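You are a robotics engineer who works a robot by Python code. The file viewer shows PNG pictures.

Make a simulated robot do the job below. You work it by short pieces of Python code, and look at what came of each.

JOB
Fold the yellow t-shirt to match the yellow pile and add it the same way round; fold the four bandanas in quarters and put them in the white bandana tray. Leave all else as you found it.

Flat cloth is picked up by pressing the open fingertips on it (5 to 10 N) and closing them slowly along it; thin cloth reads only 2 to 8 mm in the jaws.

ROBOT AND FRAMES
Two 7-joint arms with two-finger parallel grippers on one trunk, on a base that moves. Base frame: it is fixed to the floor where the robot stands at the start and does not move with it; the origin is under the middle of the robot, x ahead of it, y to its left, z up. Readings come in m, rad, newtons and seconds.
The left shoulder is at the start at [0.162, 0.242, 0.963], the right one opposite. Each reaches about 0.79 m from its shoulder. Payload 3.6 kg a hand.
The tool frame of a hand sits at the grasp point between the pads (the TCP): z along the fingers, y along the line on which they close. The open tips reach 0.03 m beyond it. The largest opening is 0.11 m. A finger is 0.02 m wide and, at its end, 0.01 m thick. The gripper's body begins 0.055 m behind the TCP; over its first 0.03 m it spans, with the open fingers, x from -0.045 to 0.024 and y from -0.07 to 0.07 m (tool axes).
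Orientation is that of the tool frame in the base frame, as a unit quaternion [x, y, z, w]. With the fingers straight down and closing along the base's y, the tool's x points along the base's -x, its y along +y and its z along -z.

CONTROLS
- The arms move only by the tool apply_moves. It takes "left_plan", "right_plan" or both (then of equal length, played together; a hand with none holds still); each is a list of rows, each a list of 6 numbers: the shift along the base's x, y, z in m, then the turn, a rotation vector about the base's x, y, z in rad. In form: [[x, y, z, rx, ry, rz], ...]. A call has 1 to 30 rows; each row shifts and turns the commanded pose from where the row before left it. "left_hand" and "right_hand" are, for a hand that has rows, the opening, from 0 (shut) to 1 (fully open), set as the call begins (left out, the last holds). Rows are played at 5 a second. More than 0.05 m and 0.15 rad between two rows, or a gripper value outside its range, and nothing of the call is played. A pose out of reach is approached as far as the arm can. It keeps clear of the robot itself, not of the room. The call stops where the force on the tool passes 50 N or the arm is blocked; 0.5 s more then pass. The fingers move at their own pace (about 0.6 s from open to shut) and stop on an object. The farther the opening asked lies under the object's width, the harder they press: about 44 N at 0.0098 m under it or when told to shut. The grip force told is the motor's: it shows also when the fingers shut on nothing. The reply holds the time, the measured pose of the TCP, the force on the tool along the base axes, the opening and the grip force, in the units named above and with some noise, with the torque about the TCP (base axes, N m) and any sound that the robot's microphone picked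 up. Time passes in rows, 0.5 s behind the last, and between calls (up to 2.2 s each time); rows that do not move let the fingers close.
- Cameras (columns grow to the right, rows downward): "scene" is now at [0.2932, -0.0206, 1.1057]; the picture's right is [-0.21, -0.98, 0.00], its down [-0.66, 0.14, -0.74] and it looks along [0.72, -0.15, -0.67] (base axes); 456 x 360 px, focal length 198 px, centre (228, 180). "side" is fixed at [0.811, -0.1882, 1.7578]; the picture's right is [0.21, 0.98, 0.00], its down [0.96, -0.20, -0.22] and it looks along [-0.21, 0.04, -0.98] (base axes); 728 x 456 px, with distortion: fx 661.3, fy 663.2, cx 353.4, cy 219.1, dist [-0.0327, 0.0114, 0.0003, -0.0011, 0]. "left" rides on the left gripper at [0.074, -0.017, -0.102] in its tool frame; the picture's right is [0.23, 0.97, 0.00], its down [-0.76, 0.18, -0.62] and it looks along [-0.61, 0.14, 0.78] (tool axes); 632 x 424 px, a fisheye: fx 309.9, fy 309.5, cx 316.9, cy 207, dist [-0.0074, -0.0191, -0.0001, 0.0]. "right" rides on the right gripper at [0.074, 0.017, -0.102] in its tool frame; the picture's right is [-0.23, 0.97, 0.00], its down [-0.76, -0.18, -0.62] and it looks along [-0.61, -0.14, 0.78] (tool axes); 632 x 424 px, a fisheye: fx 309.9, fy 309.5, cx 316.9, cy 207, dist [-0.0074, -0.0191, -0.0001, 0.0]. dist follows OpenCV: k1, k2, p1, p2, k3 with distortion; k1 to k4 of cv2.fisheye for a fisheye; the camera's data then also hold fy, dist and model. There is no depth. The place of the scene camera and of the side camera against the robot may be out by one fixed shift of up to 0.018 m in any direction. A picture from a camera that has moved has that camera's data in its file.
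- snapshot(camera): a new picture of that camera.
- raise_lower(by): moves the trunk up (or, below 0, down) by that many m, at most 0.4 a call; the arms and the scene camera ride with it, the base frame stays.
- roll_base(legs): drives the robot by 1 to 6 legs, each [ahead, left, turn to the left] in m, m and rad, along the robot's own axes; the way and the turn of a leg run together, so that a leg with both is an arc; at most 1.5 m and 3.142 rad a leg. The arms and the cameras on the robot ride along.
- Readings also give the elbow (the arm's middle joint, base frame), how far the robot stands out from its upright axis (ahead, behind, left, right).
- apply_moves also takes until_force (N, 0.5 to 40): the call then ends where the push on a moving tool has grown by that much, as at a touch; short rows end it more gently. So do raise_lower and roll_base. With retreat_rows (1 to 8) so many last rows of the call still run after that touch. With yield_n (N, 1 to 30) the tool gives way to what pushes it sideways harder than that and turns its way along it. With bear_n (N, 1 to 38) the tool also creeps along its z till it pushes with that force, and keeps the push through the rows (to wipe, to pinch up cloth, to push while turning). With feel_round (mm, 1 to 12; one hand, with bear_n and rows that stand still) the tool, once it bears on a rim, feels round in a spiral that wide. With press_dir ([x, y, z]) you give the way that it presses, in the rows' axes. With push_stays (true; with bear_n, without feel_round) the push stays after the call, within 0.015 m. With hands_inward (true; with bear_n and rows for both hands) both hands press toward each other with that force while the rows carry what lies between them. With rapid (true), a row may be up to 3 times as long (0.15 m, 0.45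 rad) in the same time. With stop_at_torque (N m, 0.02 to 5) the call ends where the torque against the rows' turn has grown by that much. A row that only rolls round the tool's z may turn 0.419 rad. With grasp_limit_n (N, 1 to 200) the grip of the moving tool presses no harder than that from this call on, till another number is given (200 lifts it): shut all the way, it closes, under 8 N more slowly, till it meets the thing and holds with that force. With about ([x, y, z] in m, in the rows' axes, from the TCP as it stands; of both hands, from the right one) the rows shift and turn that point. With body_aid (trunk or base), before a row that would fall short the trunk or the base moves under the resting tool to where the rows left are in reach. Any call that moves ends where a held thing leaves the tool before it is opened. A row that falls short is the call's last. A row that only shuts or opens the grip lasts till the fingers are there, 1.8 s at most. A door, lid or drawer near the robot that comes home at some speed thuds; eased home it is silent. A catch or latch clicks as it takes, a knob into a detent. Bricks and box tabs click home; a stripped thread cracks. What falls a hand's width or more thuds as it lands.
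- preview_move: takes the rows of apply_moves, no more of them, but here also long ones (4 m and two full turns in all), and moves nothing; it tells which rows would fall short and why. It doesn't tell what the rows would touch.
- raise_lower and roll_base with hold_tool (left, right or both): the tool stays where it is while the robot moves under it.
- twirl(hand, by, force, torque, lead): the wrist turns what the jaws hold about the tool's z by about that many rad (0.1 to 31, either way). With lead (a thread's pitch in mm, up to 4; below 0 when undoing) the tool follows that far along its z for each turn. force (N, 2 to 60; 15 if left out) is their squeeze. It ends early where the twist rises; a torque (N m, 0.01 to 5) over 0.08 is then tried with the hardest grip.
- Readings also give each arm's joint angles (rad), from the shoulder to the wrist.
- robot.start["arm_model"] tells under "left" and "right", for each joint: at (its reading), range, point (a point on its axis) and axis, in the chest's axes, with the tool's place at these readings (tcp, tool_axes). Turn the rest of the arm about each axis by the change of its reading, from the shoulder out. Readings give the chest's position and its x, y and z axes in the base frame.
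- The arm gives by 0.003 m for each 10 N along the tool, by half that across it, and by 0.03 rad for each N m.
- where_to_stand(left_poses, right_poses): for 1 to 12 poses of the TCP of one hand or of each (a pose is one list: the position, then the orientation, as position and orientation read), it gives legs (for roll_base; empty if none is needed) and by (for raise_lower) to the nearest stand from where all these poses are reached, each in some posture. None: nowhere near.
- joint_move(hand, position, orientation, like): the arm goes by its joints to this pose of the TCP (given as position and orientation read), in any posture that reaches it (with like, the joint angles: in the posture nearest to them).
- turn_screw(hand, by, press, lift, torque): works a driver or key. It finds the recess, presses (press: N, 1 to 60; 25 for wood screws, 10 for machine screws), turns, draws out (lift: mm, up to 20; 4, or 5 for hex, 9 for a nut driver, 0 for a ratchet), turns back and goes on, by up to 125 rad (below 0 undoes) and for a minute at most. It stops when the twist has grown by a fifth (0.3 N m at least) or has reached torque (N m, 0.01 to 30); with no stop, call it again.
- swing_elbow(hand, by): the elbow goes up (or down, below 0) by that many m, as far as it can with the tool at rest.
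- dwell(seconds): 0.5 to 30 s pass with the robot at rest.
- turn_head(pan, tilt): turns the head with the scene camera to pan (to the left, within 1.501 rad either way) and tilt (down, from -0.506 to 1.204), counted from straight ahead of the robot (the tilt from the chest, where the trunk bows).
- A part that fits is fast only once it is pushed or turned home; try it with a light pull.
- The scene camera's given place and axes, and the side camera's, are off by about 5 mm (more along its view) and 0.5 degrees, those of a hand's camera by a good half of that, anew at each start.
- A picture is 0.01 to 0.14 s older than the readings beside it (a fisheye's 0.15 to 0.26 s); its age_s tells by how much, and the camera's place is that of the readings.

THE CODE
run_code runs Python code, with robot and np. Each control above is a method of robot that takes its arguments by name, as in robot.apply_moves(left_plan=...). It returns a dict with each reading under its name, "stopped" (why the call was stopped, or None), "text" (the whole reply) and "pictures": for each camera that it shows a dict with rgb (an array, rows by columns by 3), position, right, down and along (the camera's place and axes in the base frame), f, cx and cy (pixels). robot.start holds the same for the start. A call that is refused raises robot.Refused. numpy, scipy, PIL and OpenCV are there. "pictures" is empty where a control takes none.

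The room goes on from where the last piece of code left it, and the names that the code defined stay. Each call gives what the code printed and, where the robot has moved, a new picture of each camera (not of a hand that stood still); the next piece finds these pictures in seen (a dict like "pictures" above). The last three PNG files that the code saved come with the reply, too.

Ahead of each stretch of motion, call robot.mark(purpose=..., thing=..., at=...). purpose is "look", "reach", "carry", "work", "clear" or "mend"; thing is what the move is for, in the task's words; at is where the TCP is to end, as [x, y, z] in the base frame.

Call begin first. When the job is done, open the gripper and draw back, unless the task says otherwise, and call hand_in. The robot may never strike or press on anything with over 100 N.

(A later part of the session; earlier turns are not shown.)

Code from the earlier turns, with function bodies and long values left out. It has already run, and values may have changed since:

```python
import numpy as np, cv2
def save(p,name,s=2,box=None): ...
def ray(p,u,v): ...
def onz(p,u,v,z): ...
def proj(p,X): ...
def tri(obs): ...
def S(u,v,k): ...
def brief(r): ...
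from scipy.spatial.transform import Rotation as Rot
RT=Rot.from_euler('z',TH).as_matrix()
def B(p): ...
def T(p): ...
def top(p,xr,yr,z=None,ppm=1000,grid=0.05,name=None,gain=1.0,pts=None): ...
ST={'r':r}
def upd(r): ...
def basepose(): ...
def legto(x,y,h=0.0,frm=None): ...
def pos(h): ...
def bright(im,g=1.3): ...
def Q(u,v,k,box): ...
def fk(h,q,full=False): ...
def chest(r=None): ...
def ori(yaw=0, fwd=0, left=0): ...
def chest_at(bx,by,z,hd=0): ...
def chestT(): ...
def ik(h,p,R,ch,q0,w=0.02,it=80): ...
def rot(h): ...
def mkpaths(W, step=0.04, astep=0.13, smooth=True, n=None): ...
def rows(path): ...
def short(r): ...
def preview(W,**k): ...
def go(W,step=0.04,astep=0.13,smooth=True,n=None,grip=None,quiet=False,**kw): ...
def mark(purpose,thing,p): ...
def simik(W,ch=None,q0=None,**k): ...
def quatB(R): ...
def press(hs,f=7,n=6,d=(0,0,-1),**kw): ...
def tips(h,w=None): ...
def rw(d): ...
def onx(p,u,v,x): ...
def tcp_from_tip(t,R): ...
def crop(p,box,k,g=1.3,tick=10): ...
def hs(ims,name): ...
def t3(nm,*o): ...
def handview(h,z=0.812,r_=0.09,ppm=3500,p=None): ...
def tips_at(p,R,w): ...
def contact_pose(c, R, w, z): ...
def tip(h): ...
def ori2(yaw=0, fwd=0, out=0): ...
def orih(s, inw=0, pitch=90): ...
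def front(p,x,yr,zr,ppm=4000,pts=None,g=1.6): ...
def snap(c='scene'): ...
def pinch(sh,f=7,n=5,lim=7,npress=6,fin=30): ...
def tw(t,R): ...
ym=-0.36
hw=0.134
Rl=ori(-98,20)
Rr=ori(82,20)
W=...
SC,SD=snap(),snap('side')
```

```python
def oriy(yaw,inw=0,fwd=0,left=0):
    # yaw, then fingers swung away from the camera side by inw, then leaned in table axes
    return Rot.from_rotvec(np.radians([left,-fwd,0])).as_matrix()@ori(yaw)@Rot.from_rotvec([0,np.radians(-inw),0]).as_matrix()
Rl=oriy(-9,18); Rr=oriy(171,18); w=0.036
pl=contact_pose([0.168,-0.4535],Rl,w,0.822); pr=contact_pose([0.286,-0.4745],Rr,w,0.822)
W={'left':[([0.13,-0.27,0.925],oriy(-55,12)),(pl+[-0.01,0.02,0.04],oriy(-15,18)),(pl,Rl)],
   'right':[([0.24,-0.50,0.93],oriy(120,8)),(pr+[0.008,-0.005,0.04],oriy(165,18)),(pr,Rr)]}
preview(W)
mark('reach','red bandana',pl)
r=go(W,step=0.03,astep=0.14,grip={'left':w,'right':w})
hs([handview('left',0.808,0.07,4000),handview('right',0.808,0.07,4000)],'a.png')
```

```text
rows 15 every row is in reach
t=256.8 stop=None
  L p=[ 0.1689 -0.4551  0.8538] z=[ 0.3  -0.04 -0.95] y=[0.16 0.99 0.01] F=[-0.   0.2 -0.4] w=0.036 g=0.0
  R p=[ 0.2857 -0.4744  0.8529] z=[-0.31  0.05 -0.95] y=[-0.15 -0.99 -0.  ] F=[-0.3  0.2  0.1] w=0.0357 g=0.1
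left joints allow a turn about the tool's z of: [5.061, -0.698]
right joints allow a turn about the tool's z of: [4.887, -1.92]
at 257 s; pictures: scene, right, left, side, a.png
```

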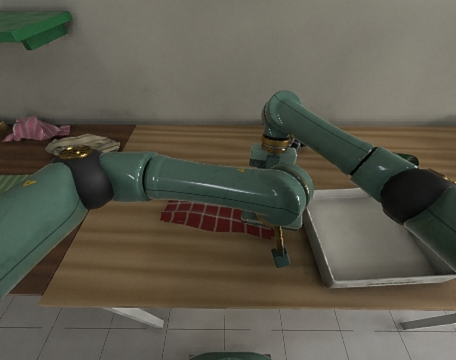

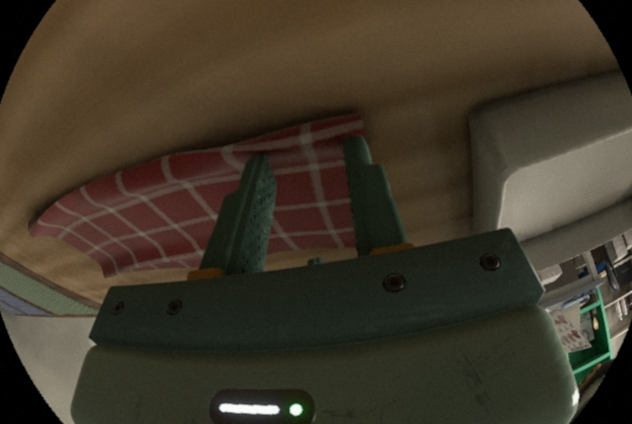

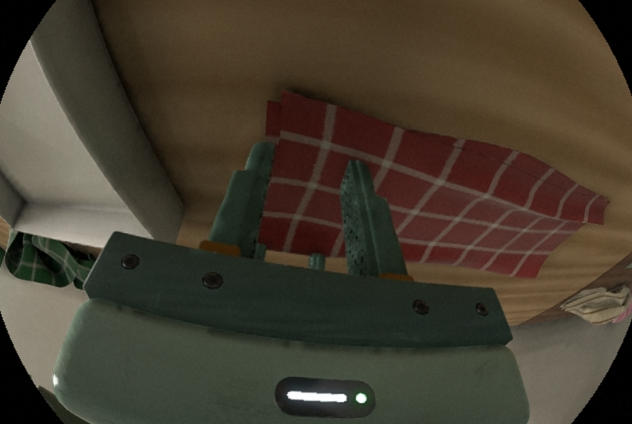

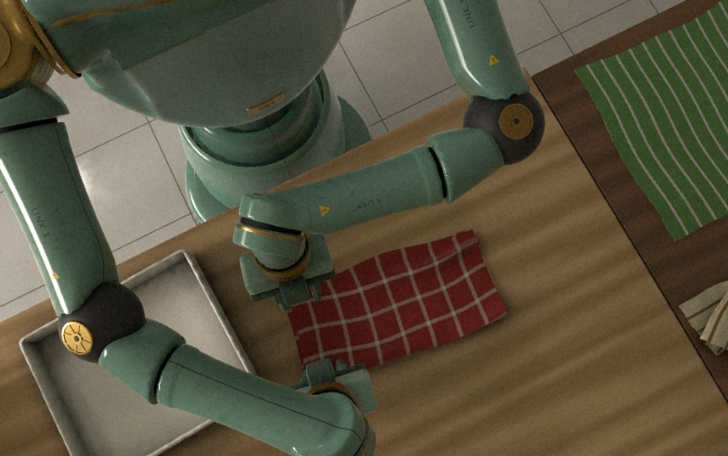

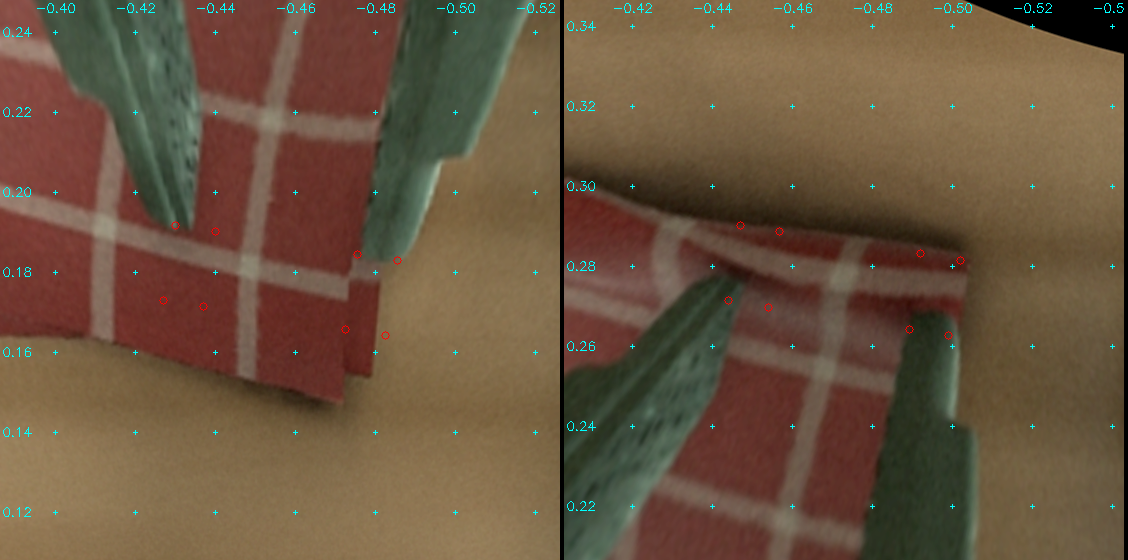

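```python
nn=np.array([0.155,0.988,0]); ee=np.array([0.988,-0.155,0])
go({'left':[(pos('left')+0.007*nn-0.004*ee+[0,0,-0.009],Rl)],'right':[(pos('right')-0.012*ee-0.002*nn+[0,0,-0.007],Rr)]},n=2,quiet=True)
r=pinch({'left':0.012*nn,'right':0.012*nn},n=8,npress=6)
```

```text
press [('left', 0.803, 11.3), ('right', 0.807, 6.5)] None
t=262.2 stop=None
  L p=[ 0.1671 -0.4349  0.8346] z=[ 0.3  -0.05 -0.95] y=[ 0.16  0.99 -0.  ] F=[-1.   1.2  7.9] w=0.002 g=26.9
  R p=[ 0.2753 -0.4618  0.8386] z=[-0.3   0.05 -0.95] y=[-0.16 -0.99 -0.  ] F=[0.9 0.1 5.2] w=0.0 g=10.1
left joints allow a turn about the tool's z of: [5.061, -0.873]
right joints allow a turn about the tool's z of: [4.887, -1.92]
at 262 s; pictures: scene, right, left, side
```

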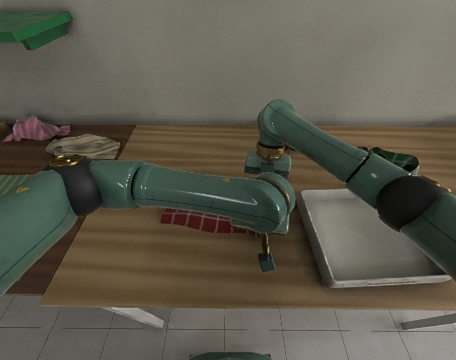

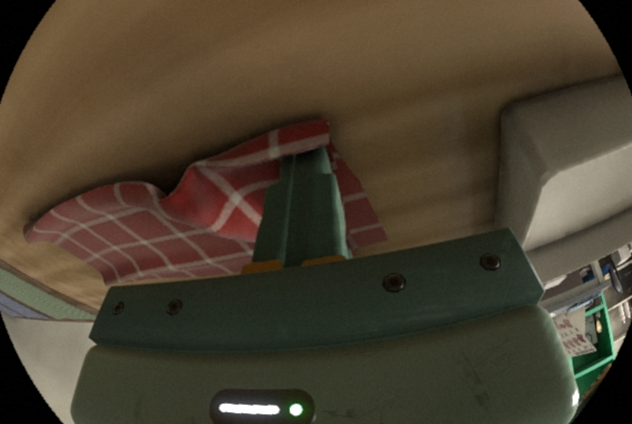

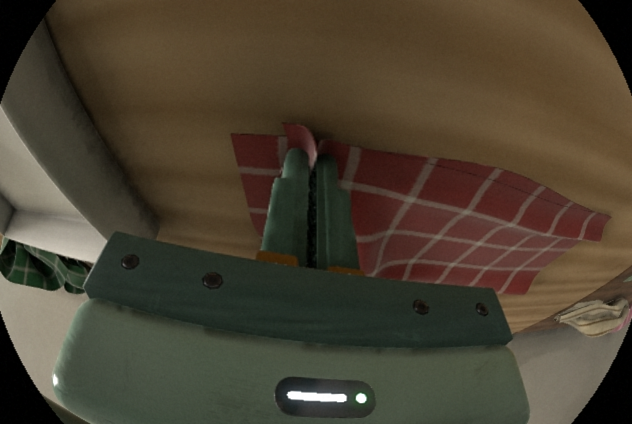

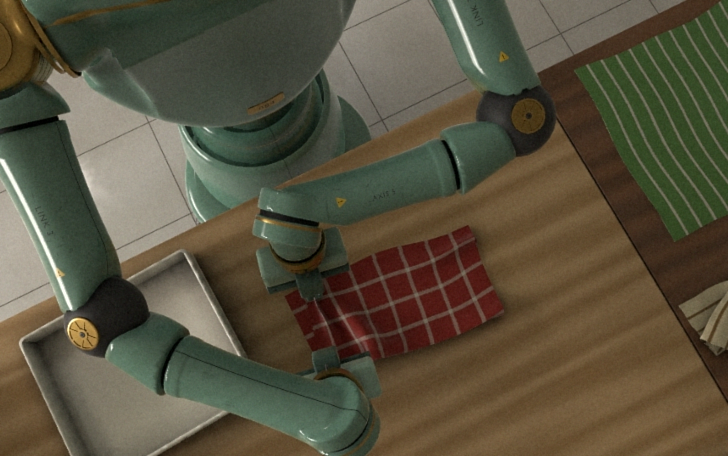

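```python
def tq(h): return np.array(ST['r'][h+'_torque'])@RT@rot(h)
print(tq('left'),tq('right'))
mark('mend','red bandana',[0.27,-0.49,0.86])
r=upd(robot.apply_moves(right_plan=[rw(-0.0068*nn)]*4,bear_n=4,press_dir=[0,0,-1]))
go({'left':[(pos('left')+[0,0,0.004],Rl)],'right':[(pos('right')+[0,0,0.02],Rr)]},n=2,quiet=True)
r=go({'left':[(pos('left')-0.018*nn+[0,0,0.002],Rl),(pos('left')-0.02*nn+[0,0,0.014],Rl)],'right':[(pos('right')+[0,0.005,0.004],Rr),(pos('right')+[0,0.01,0.008],Rr)]},n=4,grip={'left':0.036,'right':0.03})
hs([handview('left',0.808,0.07,4000),handview('right',0.808,0.07,4000)],'a.png')
top(snap('side'),(0.1,0.42),(-0.56,-0.16),ppm=2000,gain=1.3,z=0.808,name='b.png');
```

```text
[-0.0312  0.0276 -0.0215] [-0.0509  0.0655 -0.005 ]
t=265.3 stop=None
  L p=[ 0.1642 -0.4548  0.8497] z=[ 0.31 -0.05 -0.95] y=[ 0.16  0.99 -0.  ] F=[ 0.1  0.2 -0.5] w=0.036 g=0.0
  R p=[ 0.2709 -0.4789  0.8644] z=[-0.3   0.05 -0.95] y=[-0.15 -0.99 -0.  ] F=[-0.   0.3 -0.5] w=0.0299 g=0.0
left joints allow a turn about the tool's z of: [5.061, -0.698]
right joints allow a turn about the tool's z of: [4.887, -2.094]
at 265 s; pictures: scene, right, left, side, a.png, b.png
```

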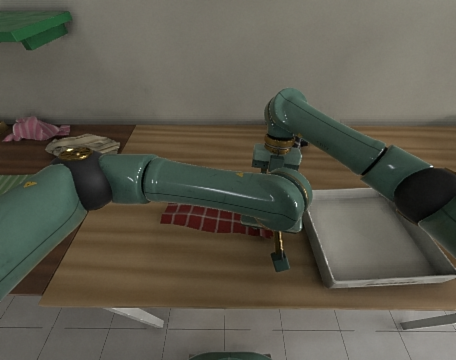

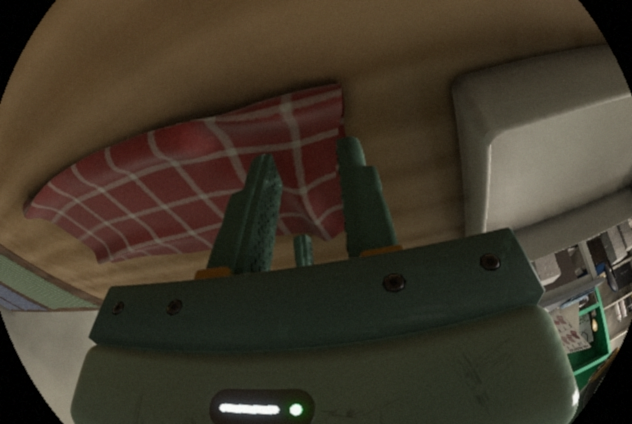

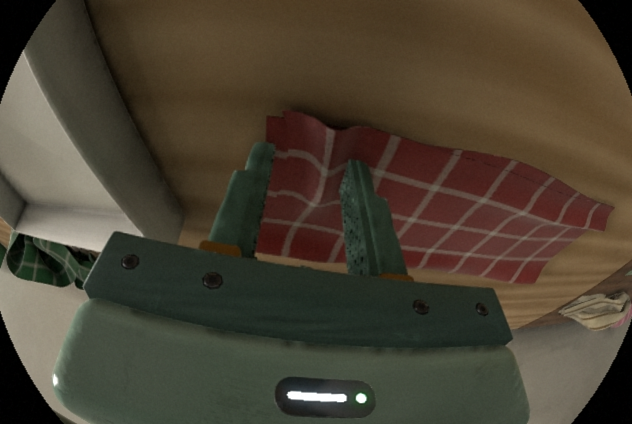

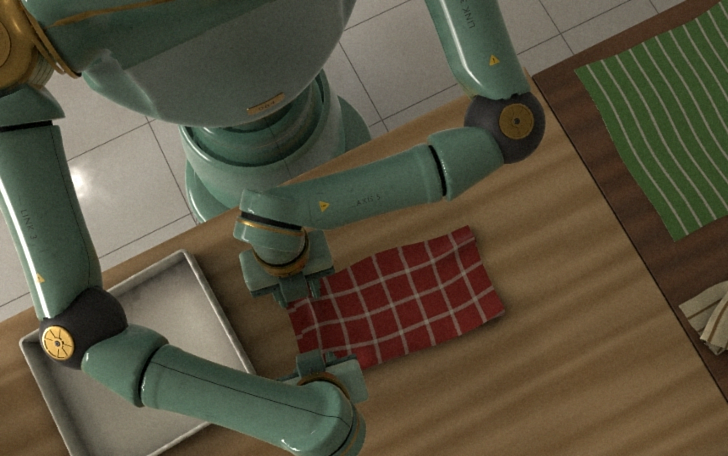

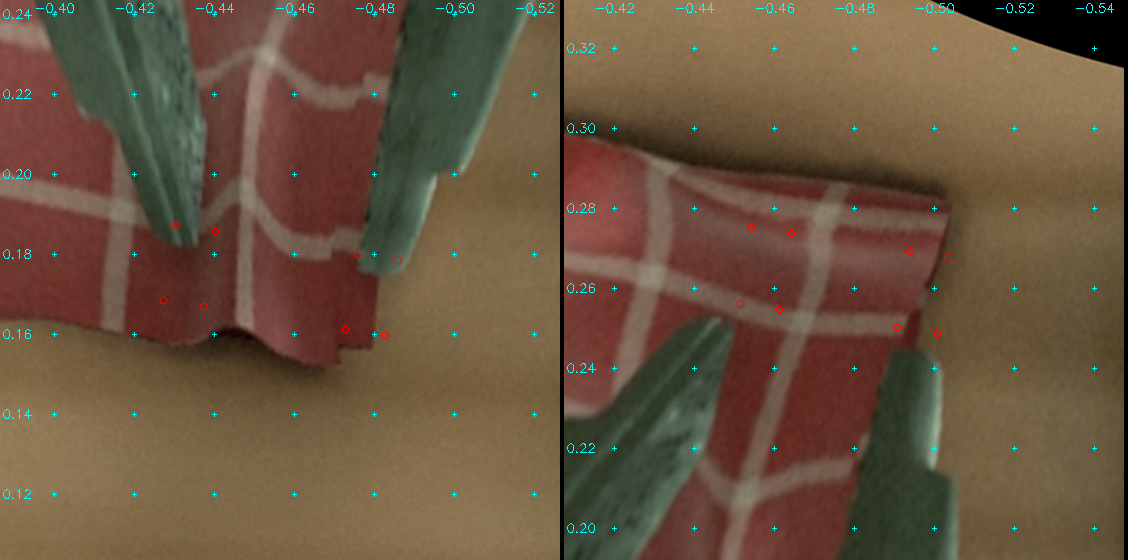

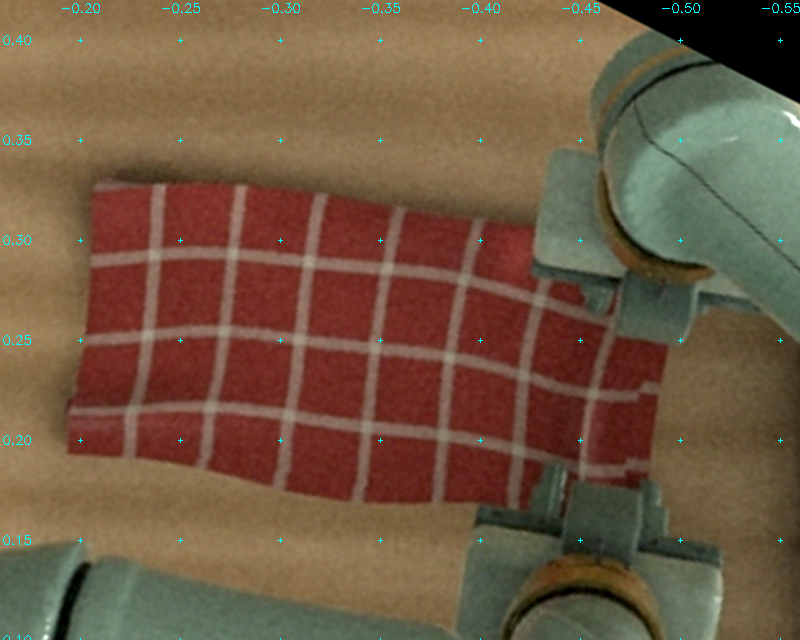

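```python
def Ft(h): return np.array(ST['r'][h+'_contact_force'])@RT@rot(h)
def level(hs_,f=7,npress=6,bias=None,tries=3):
    b={h:(tq(h),Ft(h)) for h in hs_}
    r=upd(robot.apply_moves(**{h+'_plan':[[0]*6]*npress for h in hs_},bear_n=f,press_dir=[0,0,-1]))
    for k in range(tries+1):
        a={}; need=False; msg=[]
        for h in hs_:
            t=tq(h)-b[h][0]; F=Ft(h)-b[h][1]; half=r[h+'_gripper_width']/2+0.005
            yl=(t[0]+0.03*F[1])/min(F[2],-1.0)/half; e=yl-(bias or {}).get(h,0); msg.append((h,round(float(tips(h)[:,2].min()),4),round(float(-F[2]),1),round(float(yl),2)))
            ang=0.0
            if abs(e)>0.4 and -F[2]>2.5: ang=-np.sign(e)*(0.011 if abs(yl)>0.8 else 0.005); need=True
            if -F[2]<3.5: need=True
            ax=RT@rot(h)[:,0]; ax[2]=0; ax/=np.linalg.norm(ax)
            a[h+'_plan']=[[0,0,0,*(ang*ax).tolist()],[0]*6,[0]*6]
        print('level',msg)
        if not need or k==tries: break
        r=upd(robot.apply_moves(**a,bear_n=f,press_dir=[0,0,-1]))
def close(sh,f=7,n=9,lim=7,fin=30):
    a={}
    for h,d in sh.items(): a[h+'_plan']=[rw(np.array(d)/n)]*n+[[0]*6]*2; a[h+'_hand']=0
    r=upd(robot.apply_moves(**a,bear_n=f,press_dir=[0,0,-1],grasp_limit_n=lim))
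    r=upd(robot.apply_moves(**{h+'_plan':[[0]*6] for h in sh},**{h+'_hand':0 for h in sh},grasp_limit_n=fin)); short(r); return r
mark('reach','red bandana',[0.165,-0.453,0.835])
go({'left':[(pos('left')+0.0015*nn+[0,0,-0.007],Rl)],'right':[(np.array([0.2735,-0.4735,0.846]),Rr)]},n=3,quiet=True,grip={'right':0.04})
level(['left','right'],f=7,npress=5)
hs([handview('left',0.807,0.07,4000),handview('right',0.807,0.07,4000)],'a.png')
```

```text
level [('left', 0.8031, 7.9, 0.86), ('right', 0.8071, 8.2, 0.7)]
level [('left', 0.8026, 6.5, 0.73), ('right', 0.8068, 5.8, 0.93)]
level [('left', 0.8024, 5.7, 0.86), ('right', 0.8064, 8.2, 0.41)]
level [('left', 0.802, 7.3, 0.41), ('right', 0.8063, 7.4, -0.34)]
at 271 s; pictures: scene, right, left, side, a.png
```

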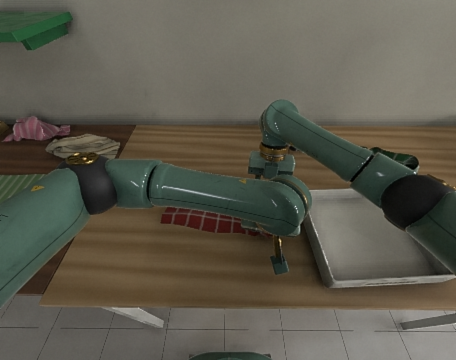

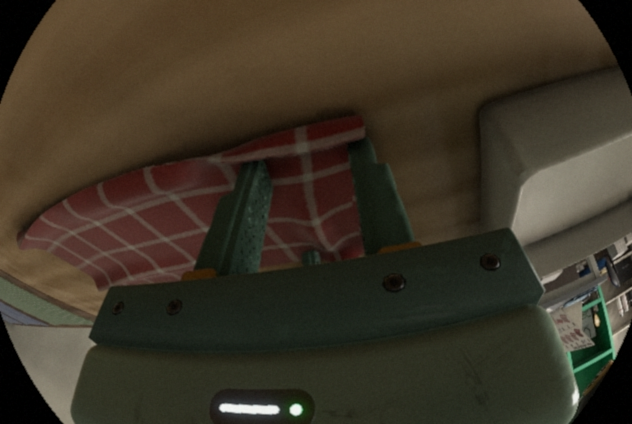

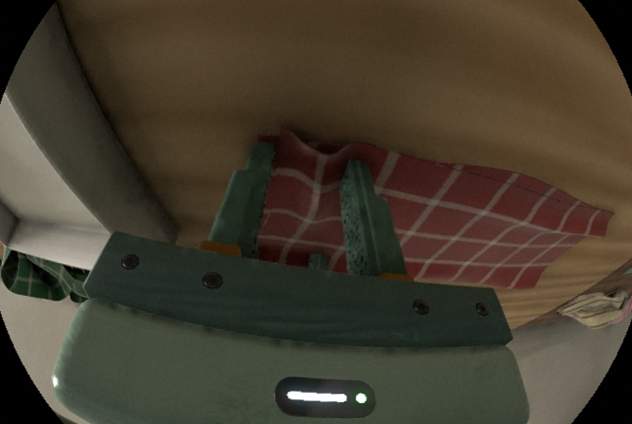

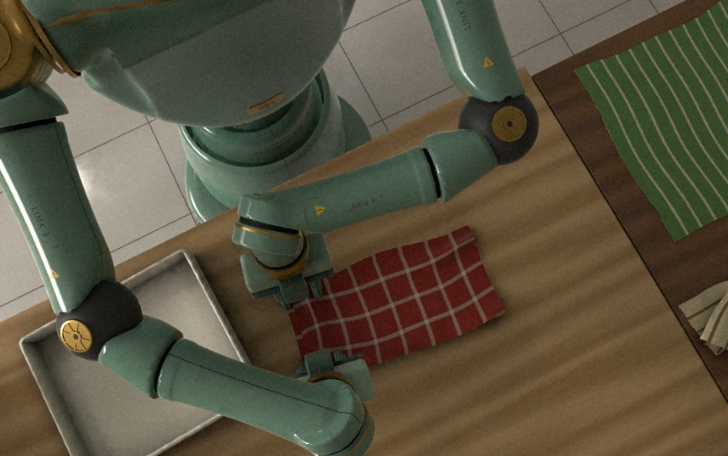

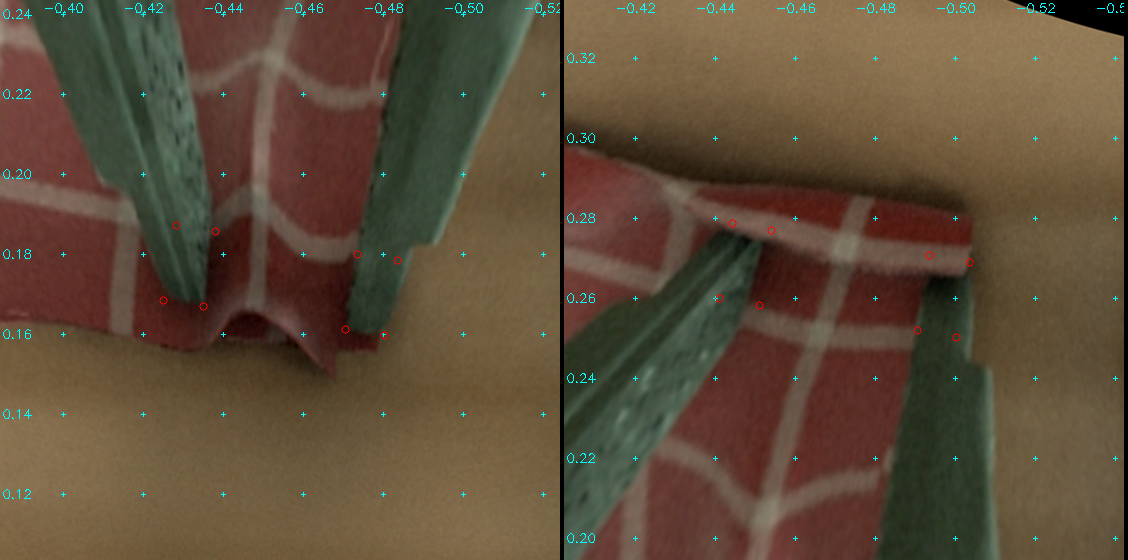

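```python
print(rot('left')[:,1],rot('right')[:,1])
r=close({'left':0.015*nn,'right':0.015*nn},n=10)
L,R_=snap('left'),snap('right')
hs([crop(L,(220,90,400,230),4,1.8),crop(R_,(220,90,400,230),4,1.8)],'a.png')
```

```text
[0.1543 0.9876 0.0275] [-0.1596 -0.987   0.0203]
t=274.1 stop=None
  L p=[ 0.1657 -0.4385  0.8345] z=[ 0.31 -0.03 -0.95] y=[0.16 0.99 0.02] F=[ 0.6 -1.6  5.1] w=0.0023 g=27.0
  R p=[ 0.2753 -0.4579  0.8387] z=[-0.3   0.03 -0.95] y=[-0.16 -0.99  0.02] F=[-0.2  0.7  6.9] w=0.002 g=26.8
left joints allow a turn about the tool's z of: [5.061, -0.698]
right joints allow a turn about the tool's z of: [4.887, -1.92]
at 274 s; pictures: scene, right, left, side, a.png
```

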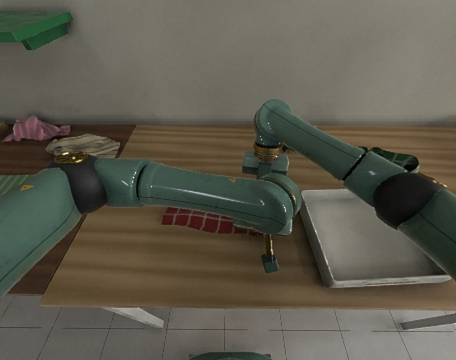

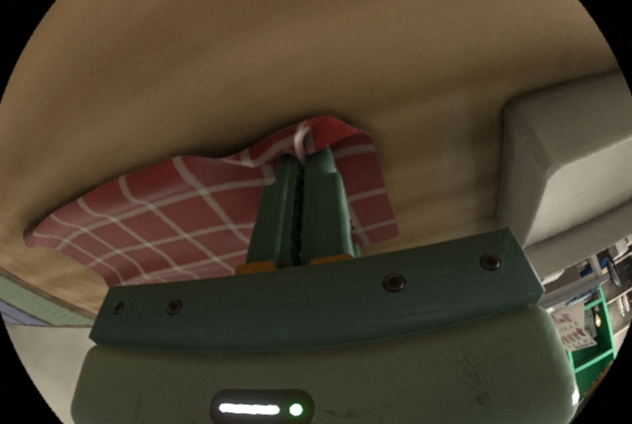

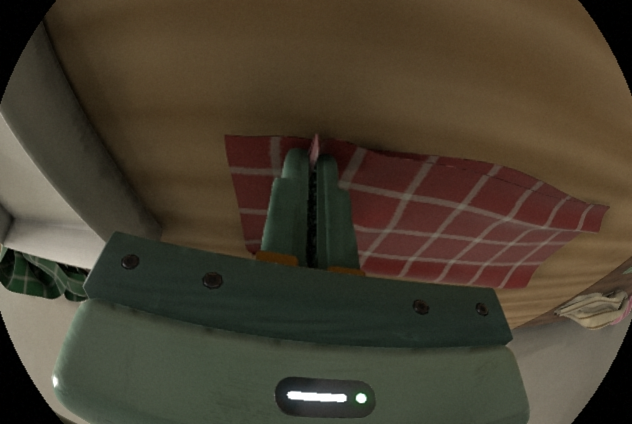

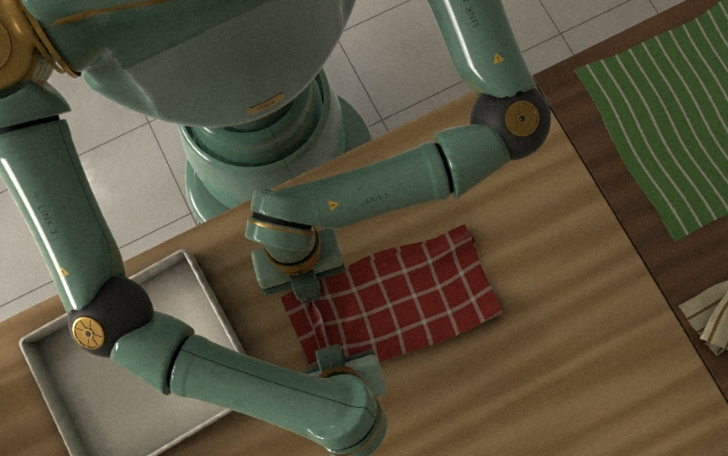

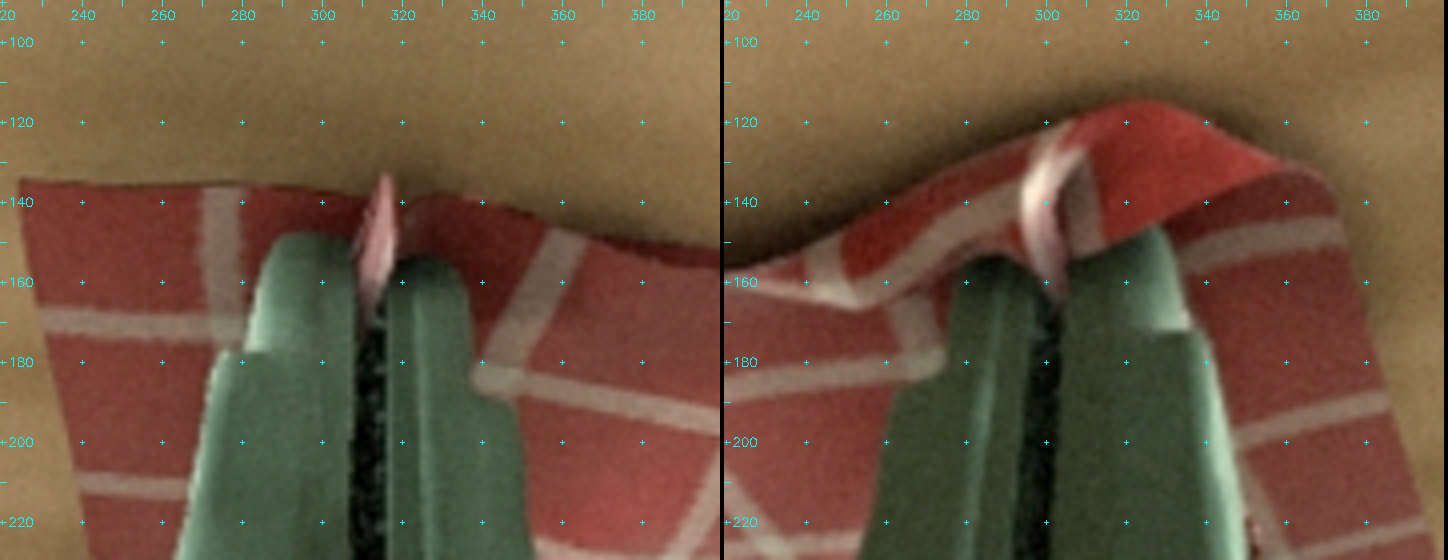

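```python
tl,tr=tip('left'),tip('right'); print(tl,tr)
Rl=oriy(-9,22); Rr=oriy(171,10)
W={'left':[tw(tl+0.012*nn+[0,0,0.04],oriy(-9,20)),tw(tl+0.04*nn+[0,0,0.075],Rl)],'right':[tw(tr+0.012*nn+[0,0,0.04],oriy(171,14)),tw(tr+0.04*nn+[0,0,0.075],Rr)]}
preview(W)
mark('work','red bandana',[0.2,-0.234,0.845])
r=go(W,step=0.015,quiet=True)
b=basepose(); r=upd(robot.roll_base(legs=[legto(b[0]+0.018,b[1]+0.125,b[2])])); print(r['stopped'],basepose(),tip('left'),tip('right'))
top(snap('side'),(0.1,0.42),(-0.56,-0.16),ppm=2000,gain=1.3,z=0.808,name='b.png');
```

```text
[ 0.175  -0.4393  0.806 ] [ 0.2662 -0.457   0.8101]
rows 3 every row is in reach
None [-0.2456 -0.255   0.0073] [ 0.2    -0.2728  0.8779] [ 0.29   -0.2921  0.8815]
at 278 s; pictures: scene, right, left, side, b.png
```

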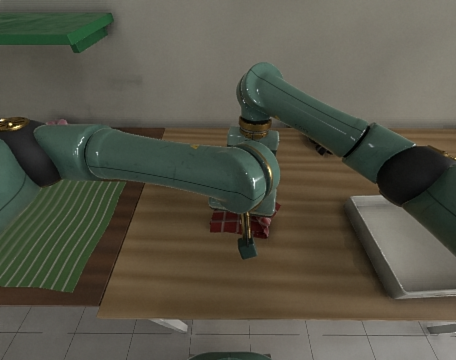

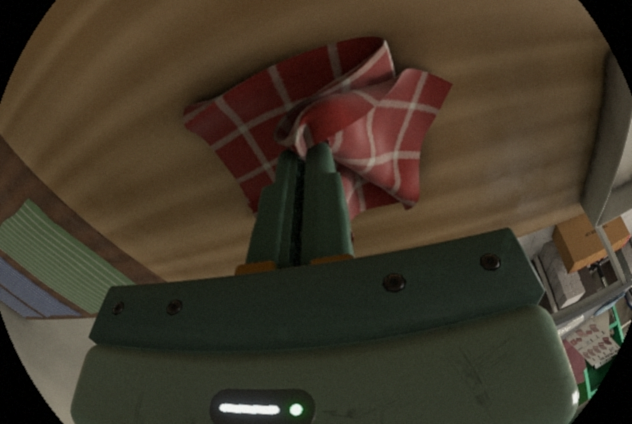

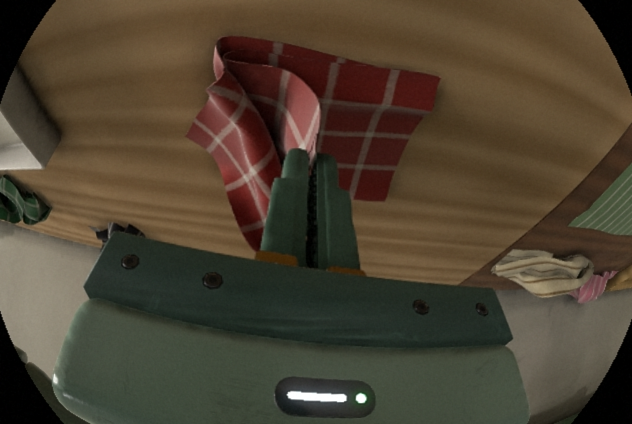

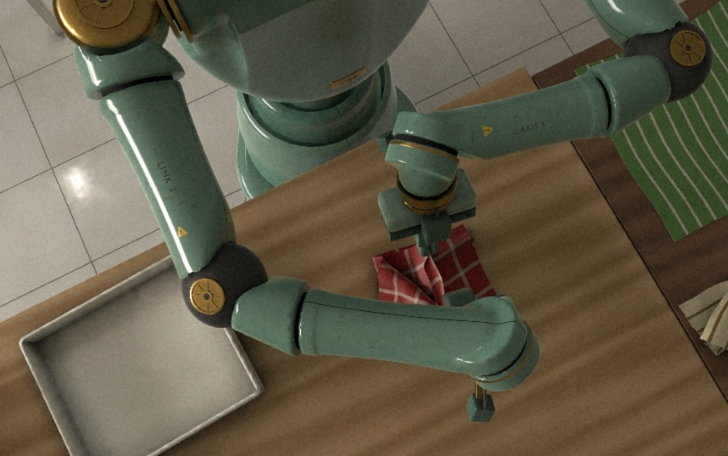

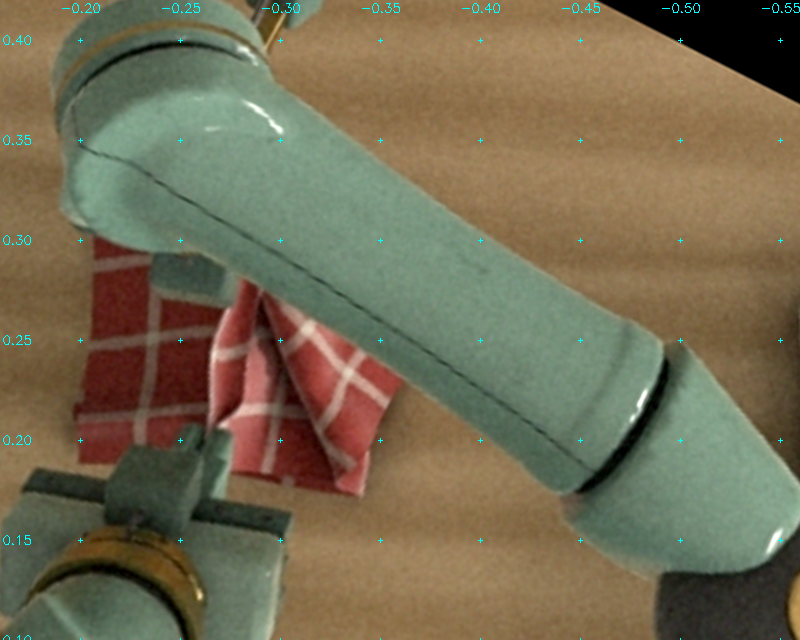

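```python
Rl=oriy(-9,22,0,-22); Rr=oriy(171,4,0,-8)
W={'left':[tw([0.199,-0.25,0.855],oriy(-9,22,0,-14)),tw([0.199,-0.232,0.82],Rl)],'right':[tw([0.297,-0.265,0.858],oriy(171,6,0,-5)),tw([0.302,-0.247,0.825],Rr)]}
preview(W,step=0.012)
```

```text
rows 7 every row is in reach
at 278 s; pictures: scene, side
```

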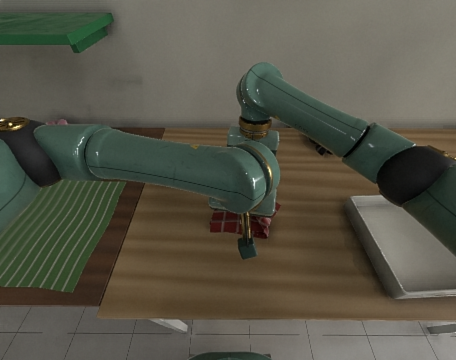

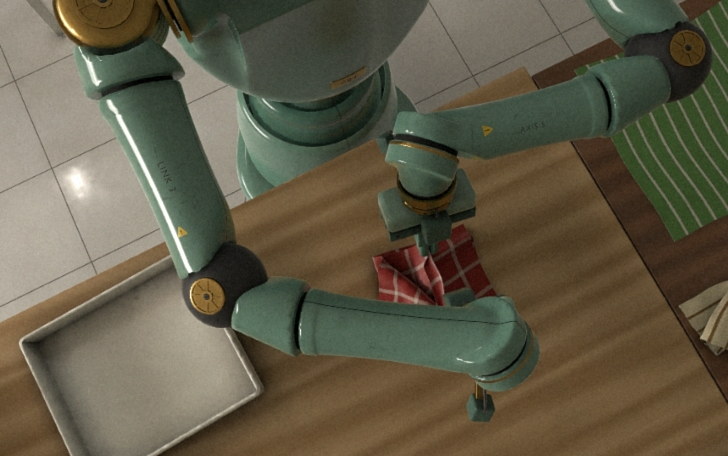

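```python
r=go(W,step=0.012)
L,R_=snap('left'),snap('right')
hs([top(p,(0.13,0.37),(-0.42,-0.16),ppm=2600,gain=1.4,z=0.81,grid=0.02) for p in (L,R_)],'a.png')
```

```text
t=279.5 stop=None
  L p=[ 0.1913 -0.2189  0.8454] z=[ 0.39 -0.39 -0.84] y=[ 0.15  0.92 -0.36] F=[ 8.1 -0.6  0. ] w=0.0023 g=26.9
  R p=[ 0.3012 -0.2419  0.8544] z=[-0.08 -0.12 -0.99] y=[-0.16 -0.98  0.13] F=[-8.4  0.8  0.6] w=0.002 g=26.8
left joints allow a turn about the tool's z of: [5.934, -1.745]
right joints allow a turn about the tool's z of: [4.712, -1.92]
at 279 s; pictures: scene, right, left, side, a.png
```

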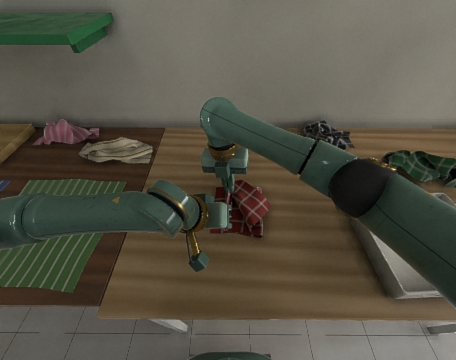

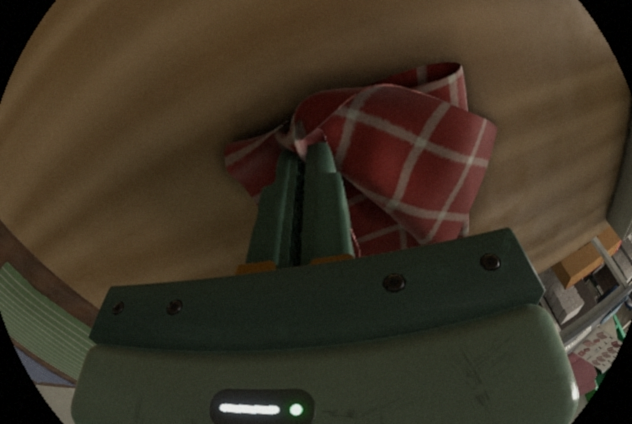

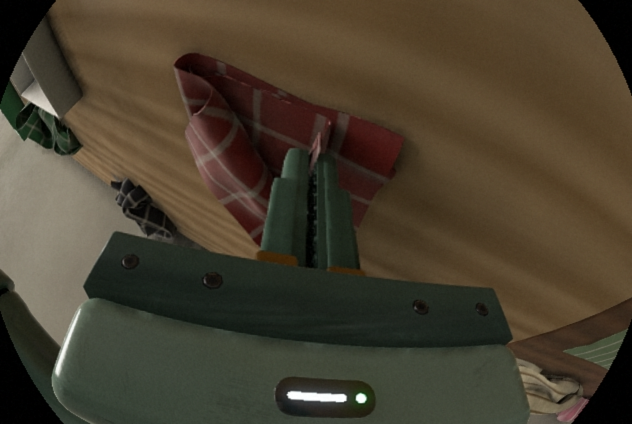

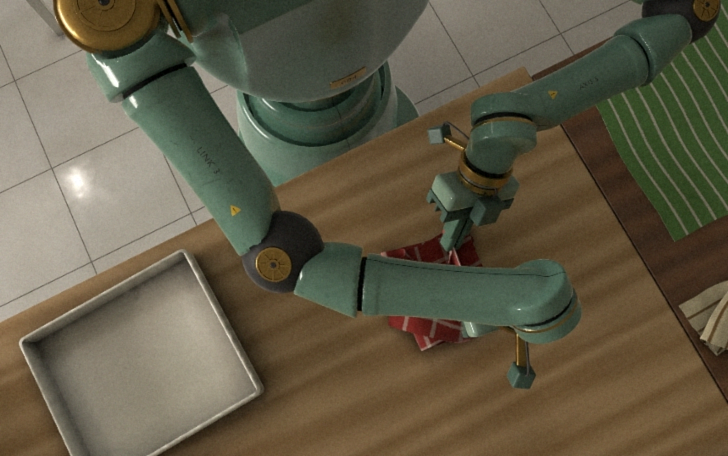

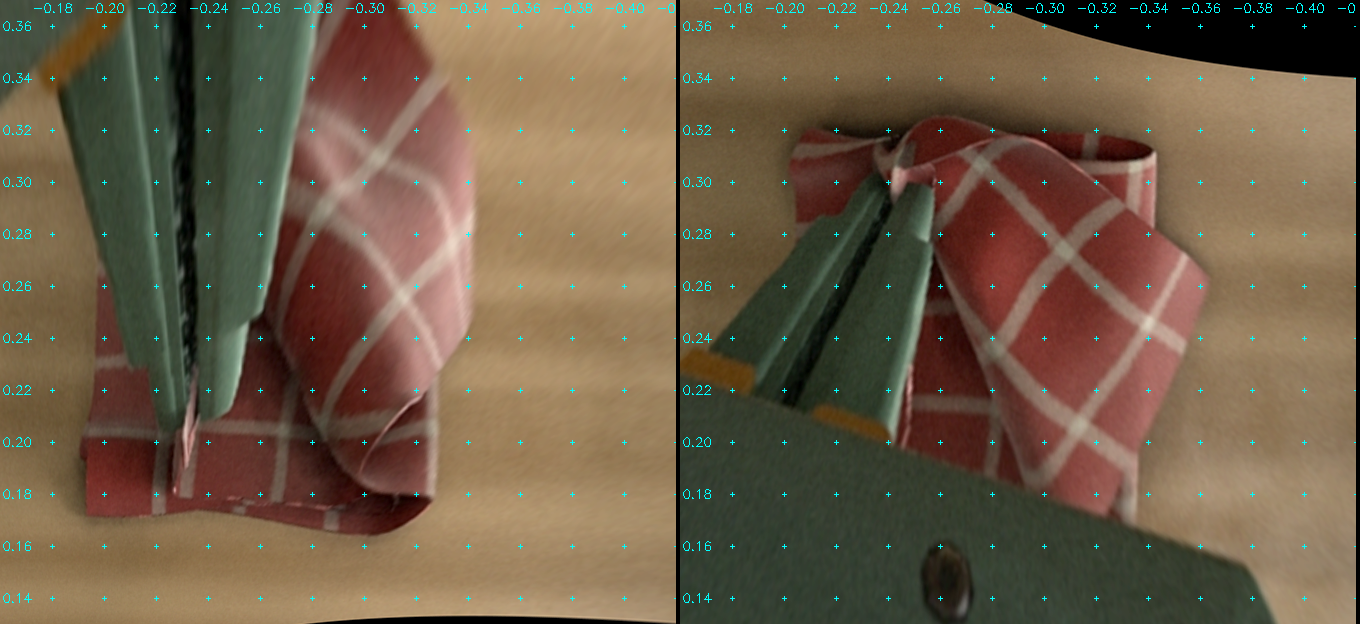

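```python
go({'left':[(pos('left')+[0.004,0.002,-0.003],Rl)],'right':[(pos('right')+[-0.002,0,-0.003],Rr)]},n=1,quiet=True)
mark('clear','red bandana',[0.16,-0.17,0.92])
upd(robot.apply_moves(left_plan=[[0]*6]*2,right_plan=[[0]*6]*2,left_hand=0.12,right_hand=0.12))
tl,tr=tip('left'),tip('right')
W={'left':[tw(tl+0.038*nn,Rl),tw(tl+0.05*nn+[0,0,0.02],Rl),tw([0.17,-0.17,0.90],oriy(-40,10))],
   'right':[tw(tr+0.032*nn+[-0.004,0,-0.002],oriy(171,2,0,-3)),tw(tr+0.036*nn+[-0.006,0,0.022],oriy(171,0,0,-2)),tw([0.28,-0.29,0.93],oriy(140,0))]}
preview(W,step=0.014)
r=go(W,step=0.014)
SC,SD,L,R_=snap(),snap('side'),snap('left'),snap('right')
hs([top(p,(0.13,0.37),(-0.42,-0.16),ppm=2000,gain=1.4,z=0.81,grid=0.02) for p in (L,R_,SC)],'a.png')
```

```text
rows 13 every row is in reach
t=284.6 stop=None
  L p=[ 0.1635 -0.1667  0.9285] z=[ 0.13 -0.11 -0.99] y=[0.65 0.76 0.  ] F=[ 0.4 -0.3 -0.3] w=0.0133 g=0.0
  R p=[ 0.2816 -0.2908  0.9592] z=[-0.  0. -1.] y=[-0.64 -0.77  0.  ] F=[-0.1  0.3 -0.2] w=0.013 g=0.1
left joints allow a turn about the tool's z of: [4.887, -1.745]
right joints allow a turn about the tool's z of: [4.189, -2.967]
at 285 s; pictures: scene, right, left, side, a.png
```

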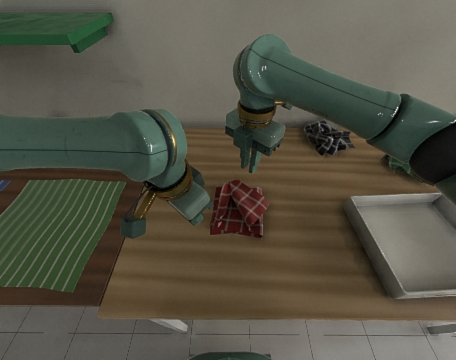

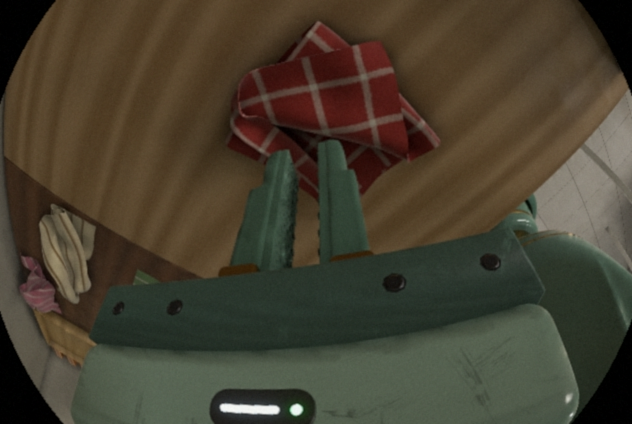

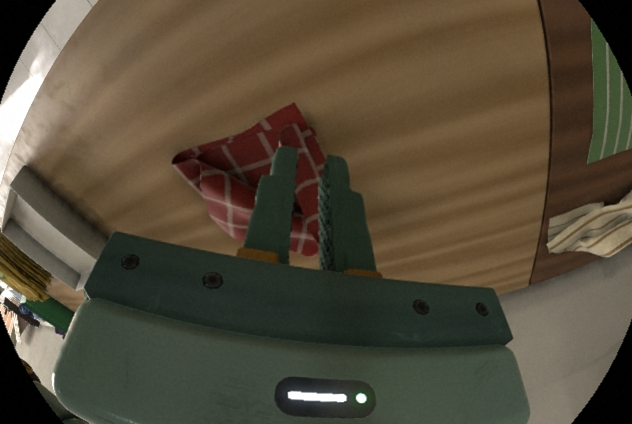

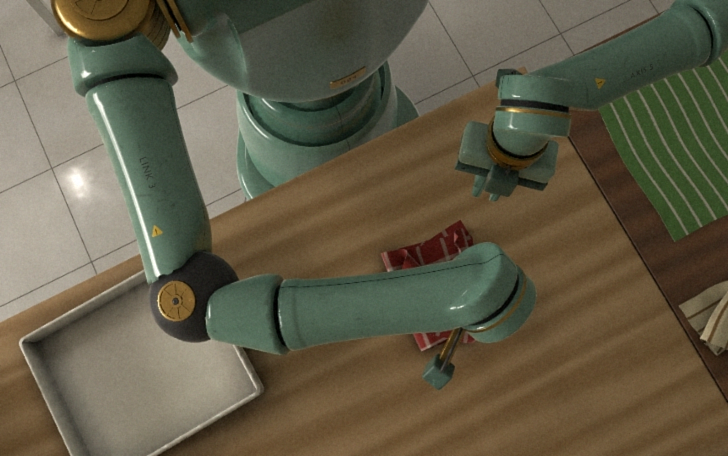

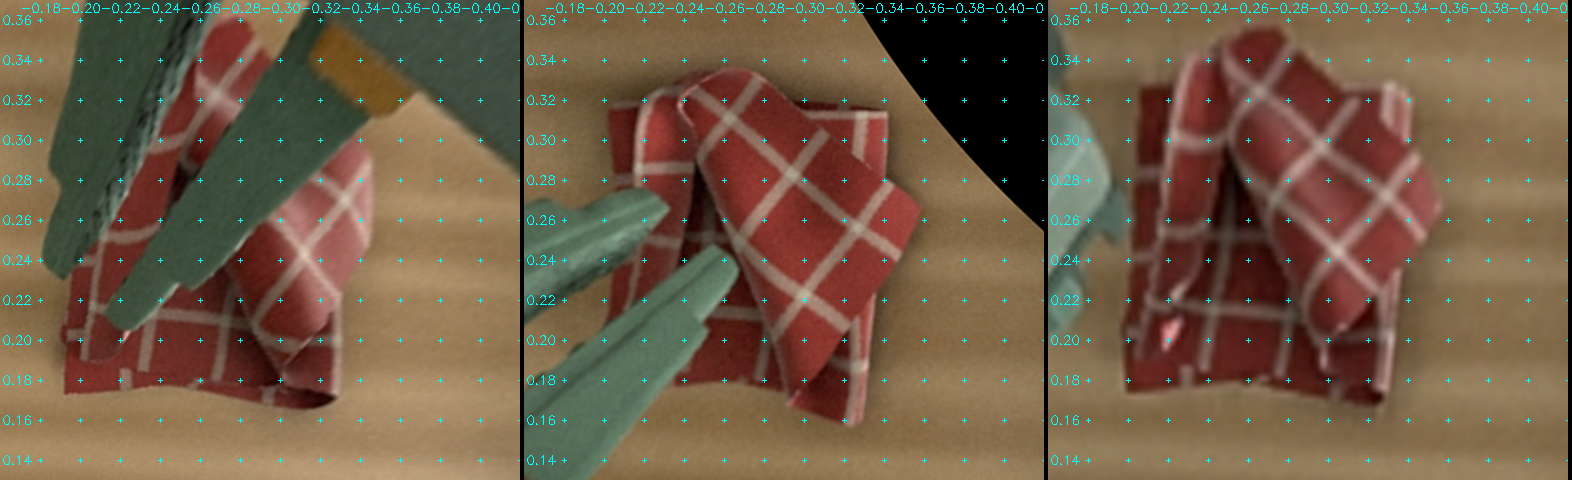

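```python
hs([crop(R_,(220,10,450,210),4,1.5),crop(SC,(200,170,280,245),8,1.5)],'a.png')
```

```text
at 285 s; pictures: a.png
```

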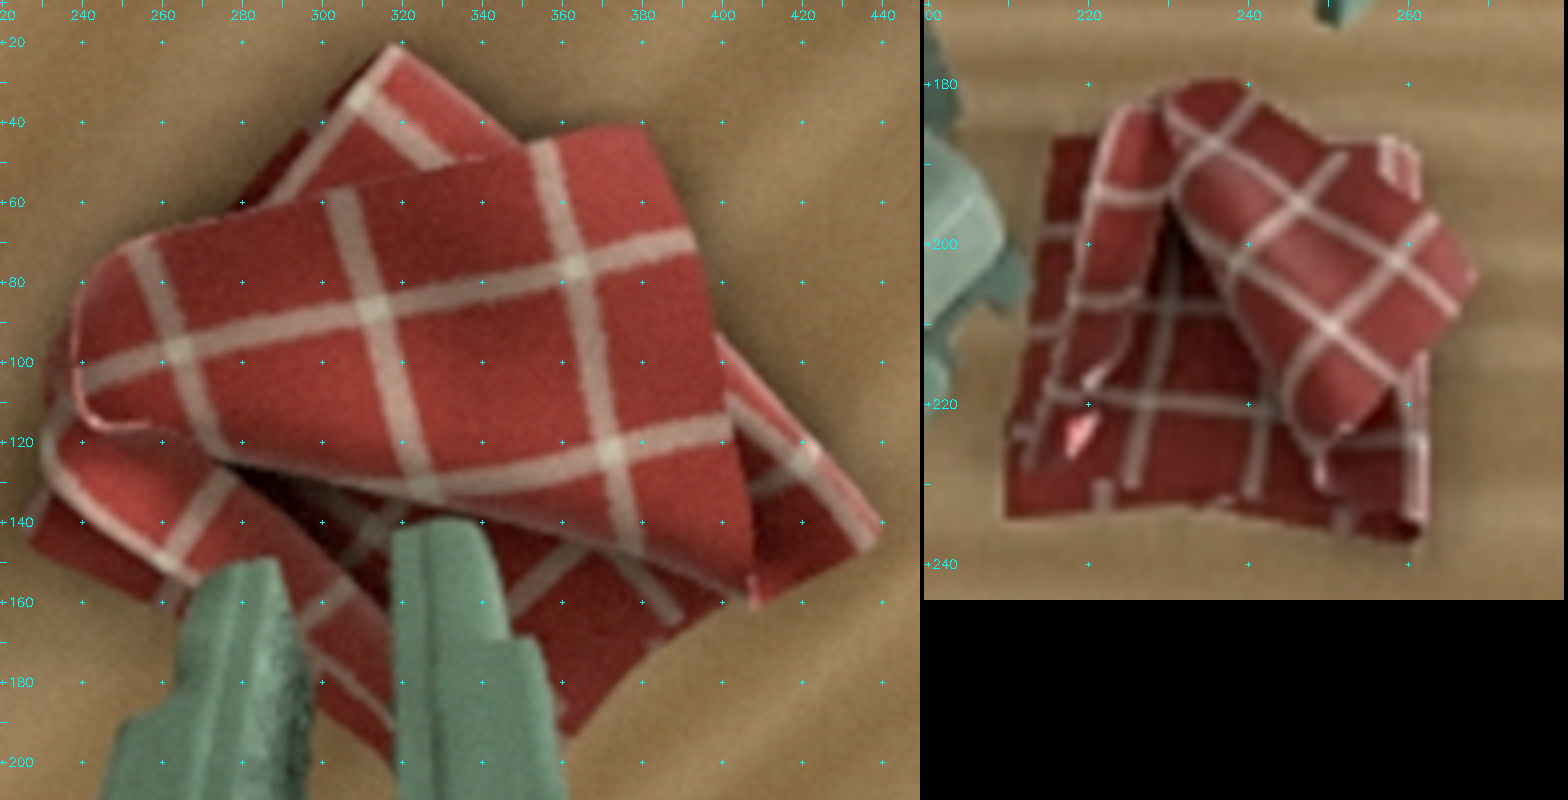

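```python
import inspect
SC=snap('scene'); SD=snap('side'); L_=snap('left'); R_=snap('right')
hs([bright(L_['rgb'],1.3),bright(R_['rgb'],1.3)],'a.png')
hs([top(SD,(0.05,0.45),(-0.45,-0.05),ppm=1600,gain=1.3),top(SC,(0.05,0.45),(-0.45,-0.05),ppm=1600,gain=1.3)],'b.png')
hs([top(R_,(0.12,0.38),(-0.40,-0.14),ppm=2800,gain=1.3,grid=0.02,z=0.808),top(L_,(0.12,0.38),(-0.40,-0.14),ppm=2800,gain=1.3,grid=0.02,z=0.808)],'c.png')
```

```text
at 285 s; pictures: a.png, b.png, c.png
```

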